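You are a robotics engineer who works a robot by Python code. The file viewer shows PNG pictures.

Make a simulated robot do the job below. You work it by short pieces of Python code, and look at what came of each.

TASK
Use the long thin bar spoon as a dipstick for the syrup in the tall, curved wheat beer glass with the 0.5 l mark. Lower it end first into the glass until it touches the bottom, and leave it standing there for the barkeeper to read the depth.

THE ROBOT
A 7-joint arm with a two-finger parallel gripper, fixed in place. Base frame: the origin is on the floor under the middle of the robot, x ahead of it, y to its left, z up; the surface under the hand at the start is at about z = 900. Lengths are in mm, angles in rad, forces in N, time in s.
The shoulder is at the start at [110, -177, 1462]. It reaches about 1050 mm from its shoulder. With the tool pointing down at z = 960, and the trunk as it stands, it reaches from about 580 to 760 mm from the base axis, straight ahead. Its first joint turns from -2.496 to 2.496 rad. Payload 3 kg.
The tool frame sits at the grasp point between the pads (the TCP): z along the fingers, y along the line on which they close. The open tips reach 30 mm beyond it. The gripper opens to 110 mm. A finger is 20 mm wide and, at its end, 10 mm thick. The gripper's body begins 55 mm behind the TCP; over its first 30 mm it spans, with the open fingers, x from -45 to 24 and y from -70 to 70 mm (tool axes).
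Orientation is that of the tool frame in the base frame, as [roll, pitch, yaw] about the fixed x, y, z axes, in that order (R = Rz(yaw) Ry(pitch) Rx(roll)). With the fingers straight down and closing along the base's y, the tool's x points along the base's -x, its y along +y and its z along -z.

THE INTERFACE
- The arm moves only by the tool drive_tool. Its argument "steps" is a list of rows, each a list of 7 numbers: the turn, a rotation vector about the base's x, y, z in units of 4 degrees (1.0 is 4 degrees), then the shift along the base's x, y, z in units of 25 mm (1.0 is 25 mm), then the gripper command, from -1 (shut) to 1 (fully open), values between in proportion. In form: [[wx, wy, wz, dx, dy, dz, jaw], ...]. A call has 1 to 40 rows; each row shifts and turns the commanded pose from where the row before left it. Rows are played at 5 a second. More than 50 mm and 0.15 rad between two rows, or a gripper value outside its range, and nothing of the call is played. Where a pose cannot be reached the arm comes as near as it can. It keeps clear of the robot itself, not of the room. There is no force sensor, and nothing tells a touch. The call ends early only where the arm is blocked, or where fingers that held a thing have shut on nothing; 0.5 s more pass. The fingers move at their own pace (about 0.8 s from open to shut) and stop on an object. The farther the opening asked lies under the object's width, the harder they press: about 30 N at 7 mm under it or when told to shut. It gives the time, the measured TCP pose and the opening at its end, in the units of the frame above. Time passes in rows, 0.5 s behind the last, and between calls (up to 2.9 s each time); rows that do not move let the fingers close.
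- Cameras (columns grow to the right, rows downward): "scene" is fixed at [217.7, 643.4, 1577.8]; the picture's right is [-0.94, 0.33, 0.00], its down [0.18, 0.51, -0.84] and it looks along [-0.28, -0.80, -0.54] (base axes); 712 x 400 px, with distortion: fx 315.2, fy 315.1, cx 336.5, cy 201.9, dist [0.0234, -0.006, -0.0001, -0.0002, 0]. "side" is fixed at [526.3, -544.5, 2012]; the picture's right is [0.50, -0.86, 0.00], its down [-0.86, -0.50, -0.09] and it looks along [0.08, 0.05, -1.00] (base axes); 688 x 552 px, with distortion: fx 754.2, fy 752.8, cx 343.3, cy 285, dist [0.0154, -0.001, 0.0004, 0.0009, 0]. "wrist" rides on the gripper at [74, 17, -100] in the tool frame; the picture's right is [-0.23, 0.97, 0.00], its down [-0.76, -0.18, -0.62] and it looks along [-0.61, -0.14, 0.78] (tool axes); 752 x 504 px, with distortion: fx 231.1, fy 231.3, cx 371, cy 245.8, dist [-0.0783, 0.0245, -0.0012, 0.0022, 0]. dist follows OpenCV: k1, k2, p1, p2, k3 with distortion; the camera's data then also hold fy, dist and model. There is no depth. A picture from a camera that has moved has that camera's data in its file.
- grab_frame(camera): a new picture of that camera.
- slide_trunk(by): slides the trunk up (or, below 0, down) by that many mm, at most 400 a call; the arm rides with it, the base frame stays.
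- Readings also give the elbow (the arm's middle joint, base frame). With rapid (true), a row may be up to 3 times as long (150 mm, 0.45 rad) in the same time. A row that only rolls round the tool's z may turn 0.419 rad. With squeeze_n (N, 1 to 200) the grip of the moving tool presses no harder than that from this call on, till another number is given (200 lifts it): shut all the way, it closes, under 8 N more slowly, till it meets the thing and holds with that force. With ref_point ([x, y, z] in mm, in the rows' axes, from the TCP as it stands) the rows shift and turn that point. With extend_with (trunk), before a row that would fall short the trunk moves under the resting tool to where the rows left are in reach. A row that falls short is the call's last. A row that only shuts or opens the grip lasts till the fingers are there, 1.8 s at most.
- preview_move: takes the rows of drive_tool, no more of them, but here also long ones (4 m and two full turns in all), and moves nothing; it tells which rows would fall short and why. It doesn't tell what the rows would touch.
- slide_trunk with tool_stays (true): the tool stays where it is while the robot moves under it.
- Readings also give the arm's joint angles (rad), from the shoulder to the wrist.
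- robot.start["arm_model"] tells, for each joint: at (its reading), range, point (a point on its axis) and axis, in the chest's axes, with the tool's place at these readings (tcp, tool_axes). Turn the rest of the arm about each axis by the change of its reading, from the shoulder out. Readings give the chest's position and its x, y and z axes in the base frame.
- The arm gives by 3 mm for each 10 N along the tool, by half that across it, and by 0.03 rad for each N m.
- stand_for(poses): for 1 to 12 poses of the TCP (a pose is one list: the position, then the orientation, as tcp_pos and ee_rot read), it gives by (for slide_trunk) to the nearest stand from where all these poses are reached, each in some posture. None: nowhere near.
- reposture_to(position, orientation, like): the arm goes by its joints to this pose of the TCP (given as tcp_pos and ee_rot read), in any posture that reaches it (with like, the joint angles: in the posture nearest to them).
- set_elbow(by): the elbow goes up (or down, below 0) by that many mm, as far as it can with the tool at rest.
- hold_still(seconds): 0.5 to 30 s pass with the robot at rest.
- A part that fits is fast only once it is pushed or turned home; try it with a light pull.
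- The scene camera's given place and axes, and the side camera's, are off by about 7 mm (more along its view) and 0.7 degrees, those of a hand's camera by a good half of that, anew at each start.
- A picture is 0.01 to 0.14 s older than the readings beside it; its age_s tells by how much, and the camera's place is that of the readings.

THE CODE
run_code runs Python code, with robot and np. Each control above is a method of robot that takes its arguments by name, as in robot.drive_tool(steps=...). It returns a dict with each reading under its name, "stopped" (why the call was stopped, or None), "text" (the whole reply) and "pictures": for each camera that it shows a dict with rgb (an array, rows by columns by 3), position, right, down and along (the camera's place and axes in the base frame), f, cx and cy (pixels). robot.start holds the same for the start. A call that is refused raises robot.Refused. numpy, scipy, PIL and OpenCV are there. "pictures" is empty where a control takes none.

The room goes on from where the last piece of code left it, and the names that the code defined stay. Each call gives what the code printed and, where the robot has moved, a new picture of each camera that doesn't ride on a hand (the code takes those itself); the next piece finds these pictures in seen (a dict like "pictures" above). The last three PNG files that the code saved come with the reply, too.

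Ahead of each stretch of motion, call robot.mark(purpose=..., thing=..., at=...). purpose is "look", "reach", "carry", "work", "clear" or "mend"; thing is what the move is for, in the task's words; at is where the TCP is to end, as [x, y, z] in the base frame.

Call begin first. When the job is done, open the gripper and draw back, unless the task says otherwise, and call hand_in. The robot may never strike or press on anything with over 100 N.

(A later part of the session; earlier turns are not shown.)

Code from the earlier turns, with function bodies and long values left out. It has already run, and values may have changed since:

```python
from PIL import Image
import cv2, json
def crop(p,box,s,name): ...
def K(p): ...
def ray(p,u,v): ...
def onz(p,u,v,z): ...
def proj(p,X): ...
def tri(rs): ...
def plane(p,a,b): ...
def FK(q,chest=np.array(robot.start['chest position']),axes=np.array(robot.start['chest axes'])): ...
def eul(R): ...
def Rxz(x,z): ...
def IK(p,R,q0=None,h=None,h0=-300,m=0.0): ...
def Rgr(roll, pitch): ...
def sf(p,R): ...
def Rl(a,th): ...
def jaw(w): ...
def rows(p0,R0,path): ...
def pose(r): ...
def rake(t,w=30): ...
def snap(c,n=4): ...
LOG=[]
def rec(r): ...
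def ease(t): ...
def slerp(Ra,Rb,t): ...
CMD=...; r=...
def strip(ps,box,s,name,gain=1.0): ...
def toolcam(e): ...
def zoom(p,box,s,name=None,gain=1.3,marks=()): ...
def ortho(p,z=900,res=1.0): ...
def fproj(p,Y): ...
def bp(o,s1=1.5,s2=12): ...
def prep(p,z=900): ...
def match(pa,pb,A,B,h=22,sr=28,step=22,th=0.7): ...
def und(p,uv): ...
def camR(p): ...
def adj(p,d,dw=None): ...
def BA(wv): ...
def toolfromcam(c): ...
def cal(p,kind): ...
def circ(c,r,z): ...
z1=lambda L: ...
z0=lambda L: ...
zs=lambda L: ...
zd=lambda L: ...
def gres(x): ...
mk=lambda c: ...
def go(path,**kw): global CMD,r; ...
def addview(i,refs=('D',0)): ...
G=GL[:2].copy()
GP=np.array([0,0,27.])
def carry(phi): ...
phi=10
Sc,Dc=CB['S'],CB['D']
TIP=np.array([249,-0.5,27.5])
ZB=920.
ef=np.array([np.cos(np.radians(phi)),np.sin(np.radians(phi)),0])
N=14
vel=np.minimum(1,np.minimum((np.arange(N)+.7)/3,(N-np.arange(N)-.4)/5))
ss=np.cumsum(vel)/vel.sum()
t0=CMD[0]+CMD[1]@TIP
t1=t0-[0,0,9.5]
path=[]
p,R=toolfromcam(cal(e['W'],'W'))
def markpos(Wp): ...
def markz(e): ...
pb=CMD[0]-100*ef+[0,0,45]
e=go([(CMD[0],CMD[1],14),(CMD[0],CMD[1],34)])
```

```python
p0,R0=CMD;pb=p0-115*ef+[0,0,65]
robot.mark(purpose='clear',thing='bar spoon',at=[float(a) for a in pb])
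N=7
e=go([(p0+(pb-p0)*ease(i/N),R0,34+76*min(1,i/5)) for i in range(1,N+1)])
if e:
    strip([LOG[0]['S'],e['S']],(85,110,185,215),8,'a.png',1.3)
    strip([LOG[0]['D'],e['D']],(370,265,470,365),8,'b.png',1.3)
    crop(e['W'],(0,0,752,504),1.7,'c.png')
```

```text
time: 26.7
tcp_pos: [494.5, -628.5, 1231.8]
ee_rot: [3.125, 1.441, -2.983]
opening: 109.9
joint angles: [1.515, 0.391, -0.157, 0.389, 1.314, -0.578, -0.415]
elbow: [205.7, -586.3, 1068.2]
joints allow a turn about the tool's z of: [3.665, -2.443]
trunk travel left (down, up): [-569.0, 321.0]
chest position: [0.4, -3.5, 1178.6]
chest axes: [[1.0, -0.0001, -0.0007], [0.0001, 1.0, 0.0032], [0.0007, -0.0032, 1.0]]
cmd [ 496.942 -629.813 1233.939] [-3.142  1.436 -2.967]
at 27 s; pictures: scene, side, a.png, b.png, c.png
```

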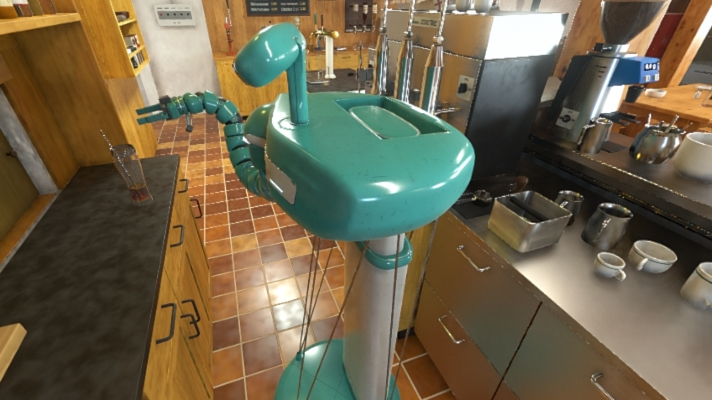

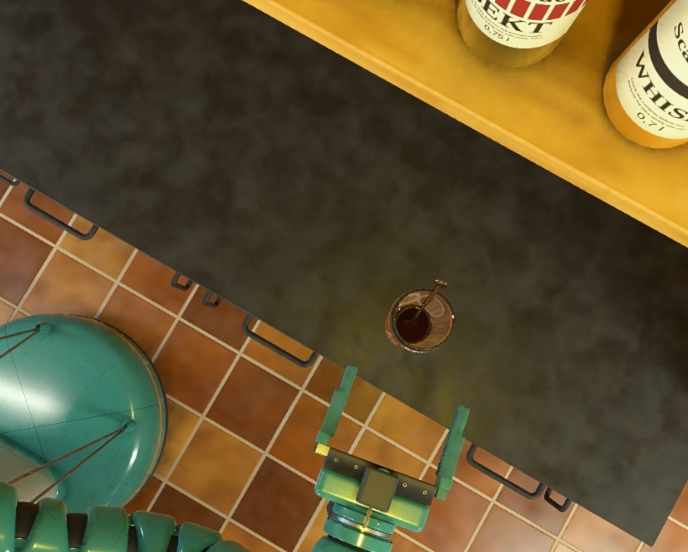

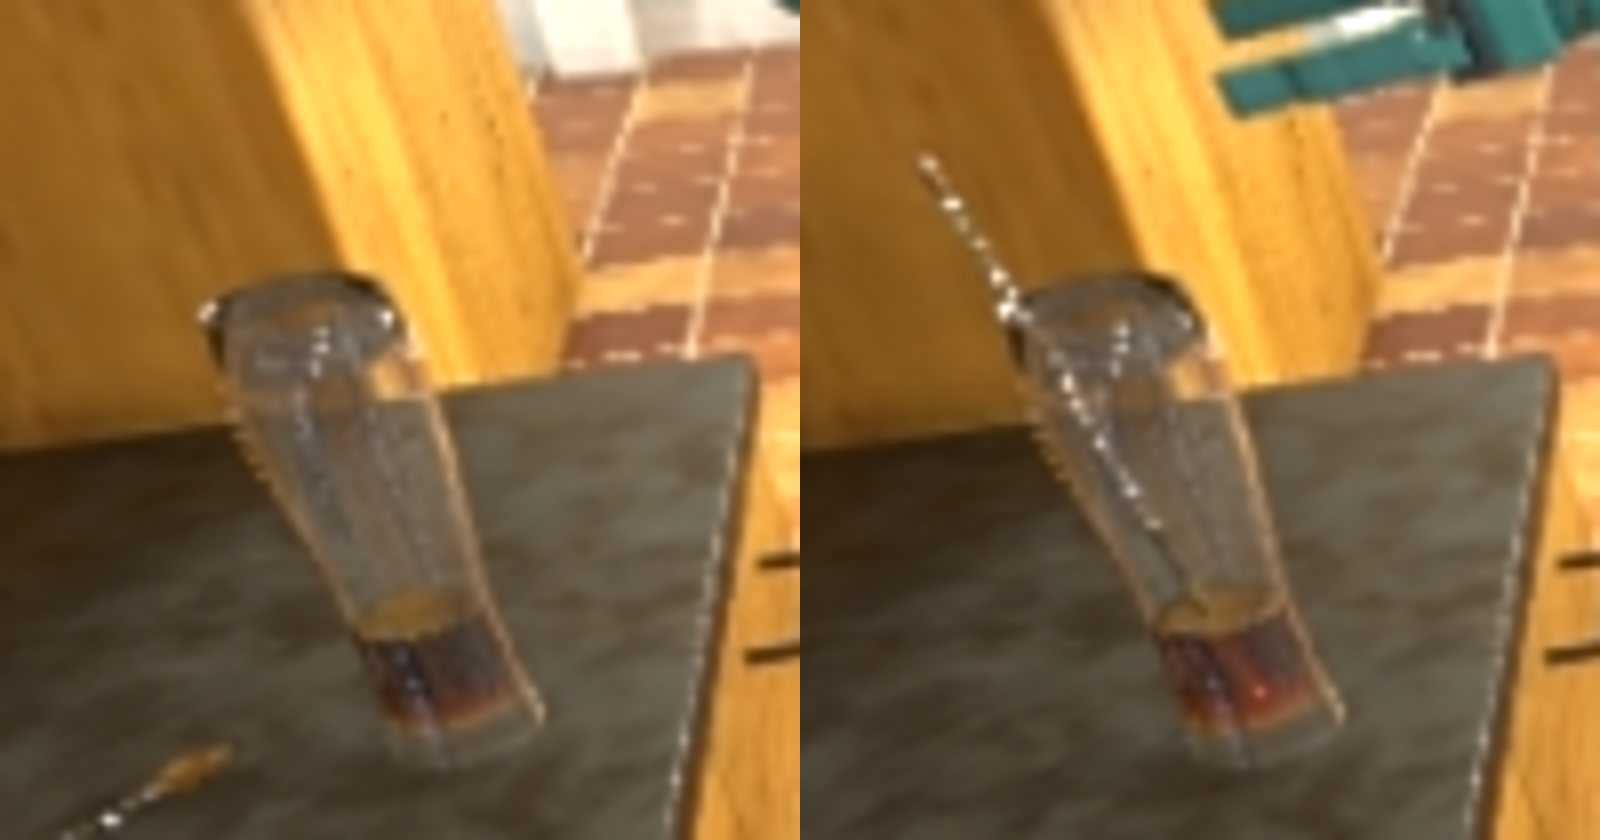

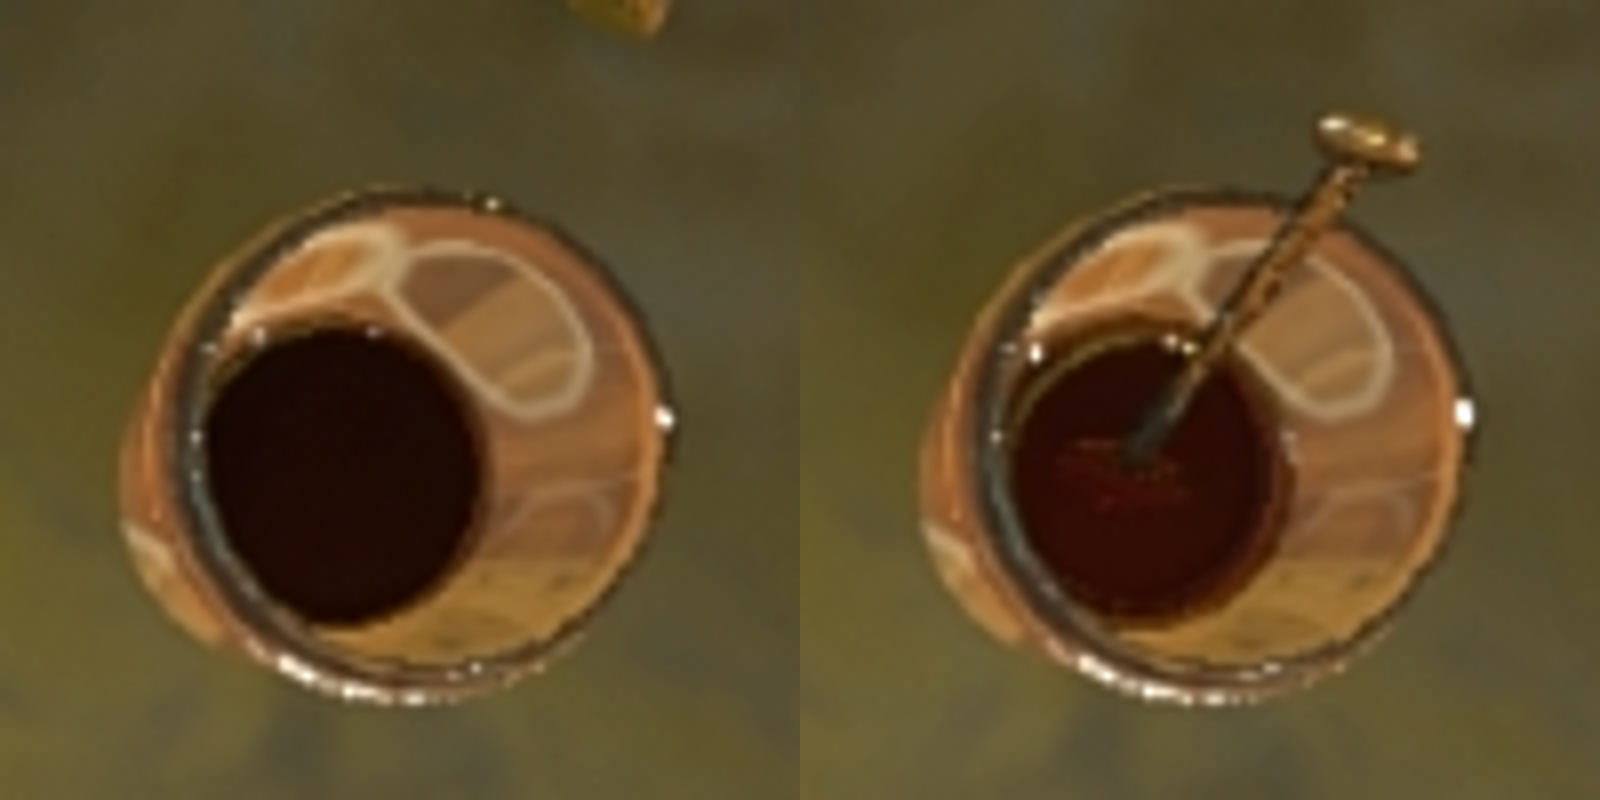

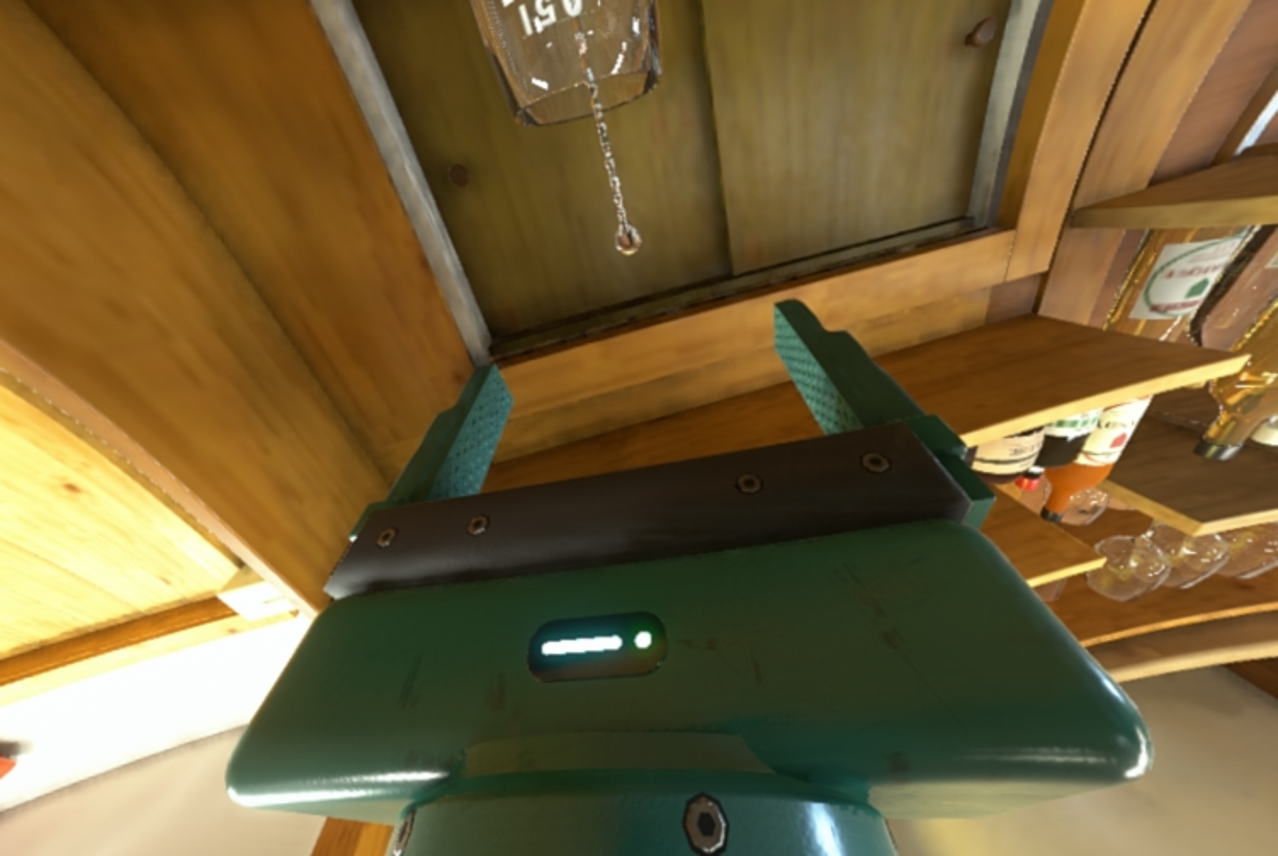

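Request:
hand_in()

```text
Handed in.
```

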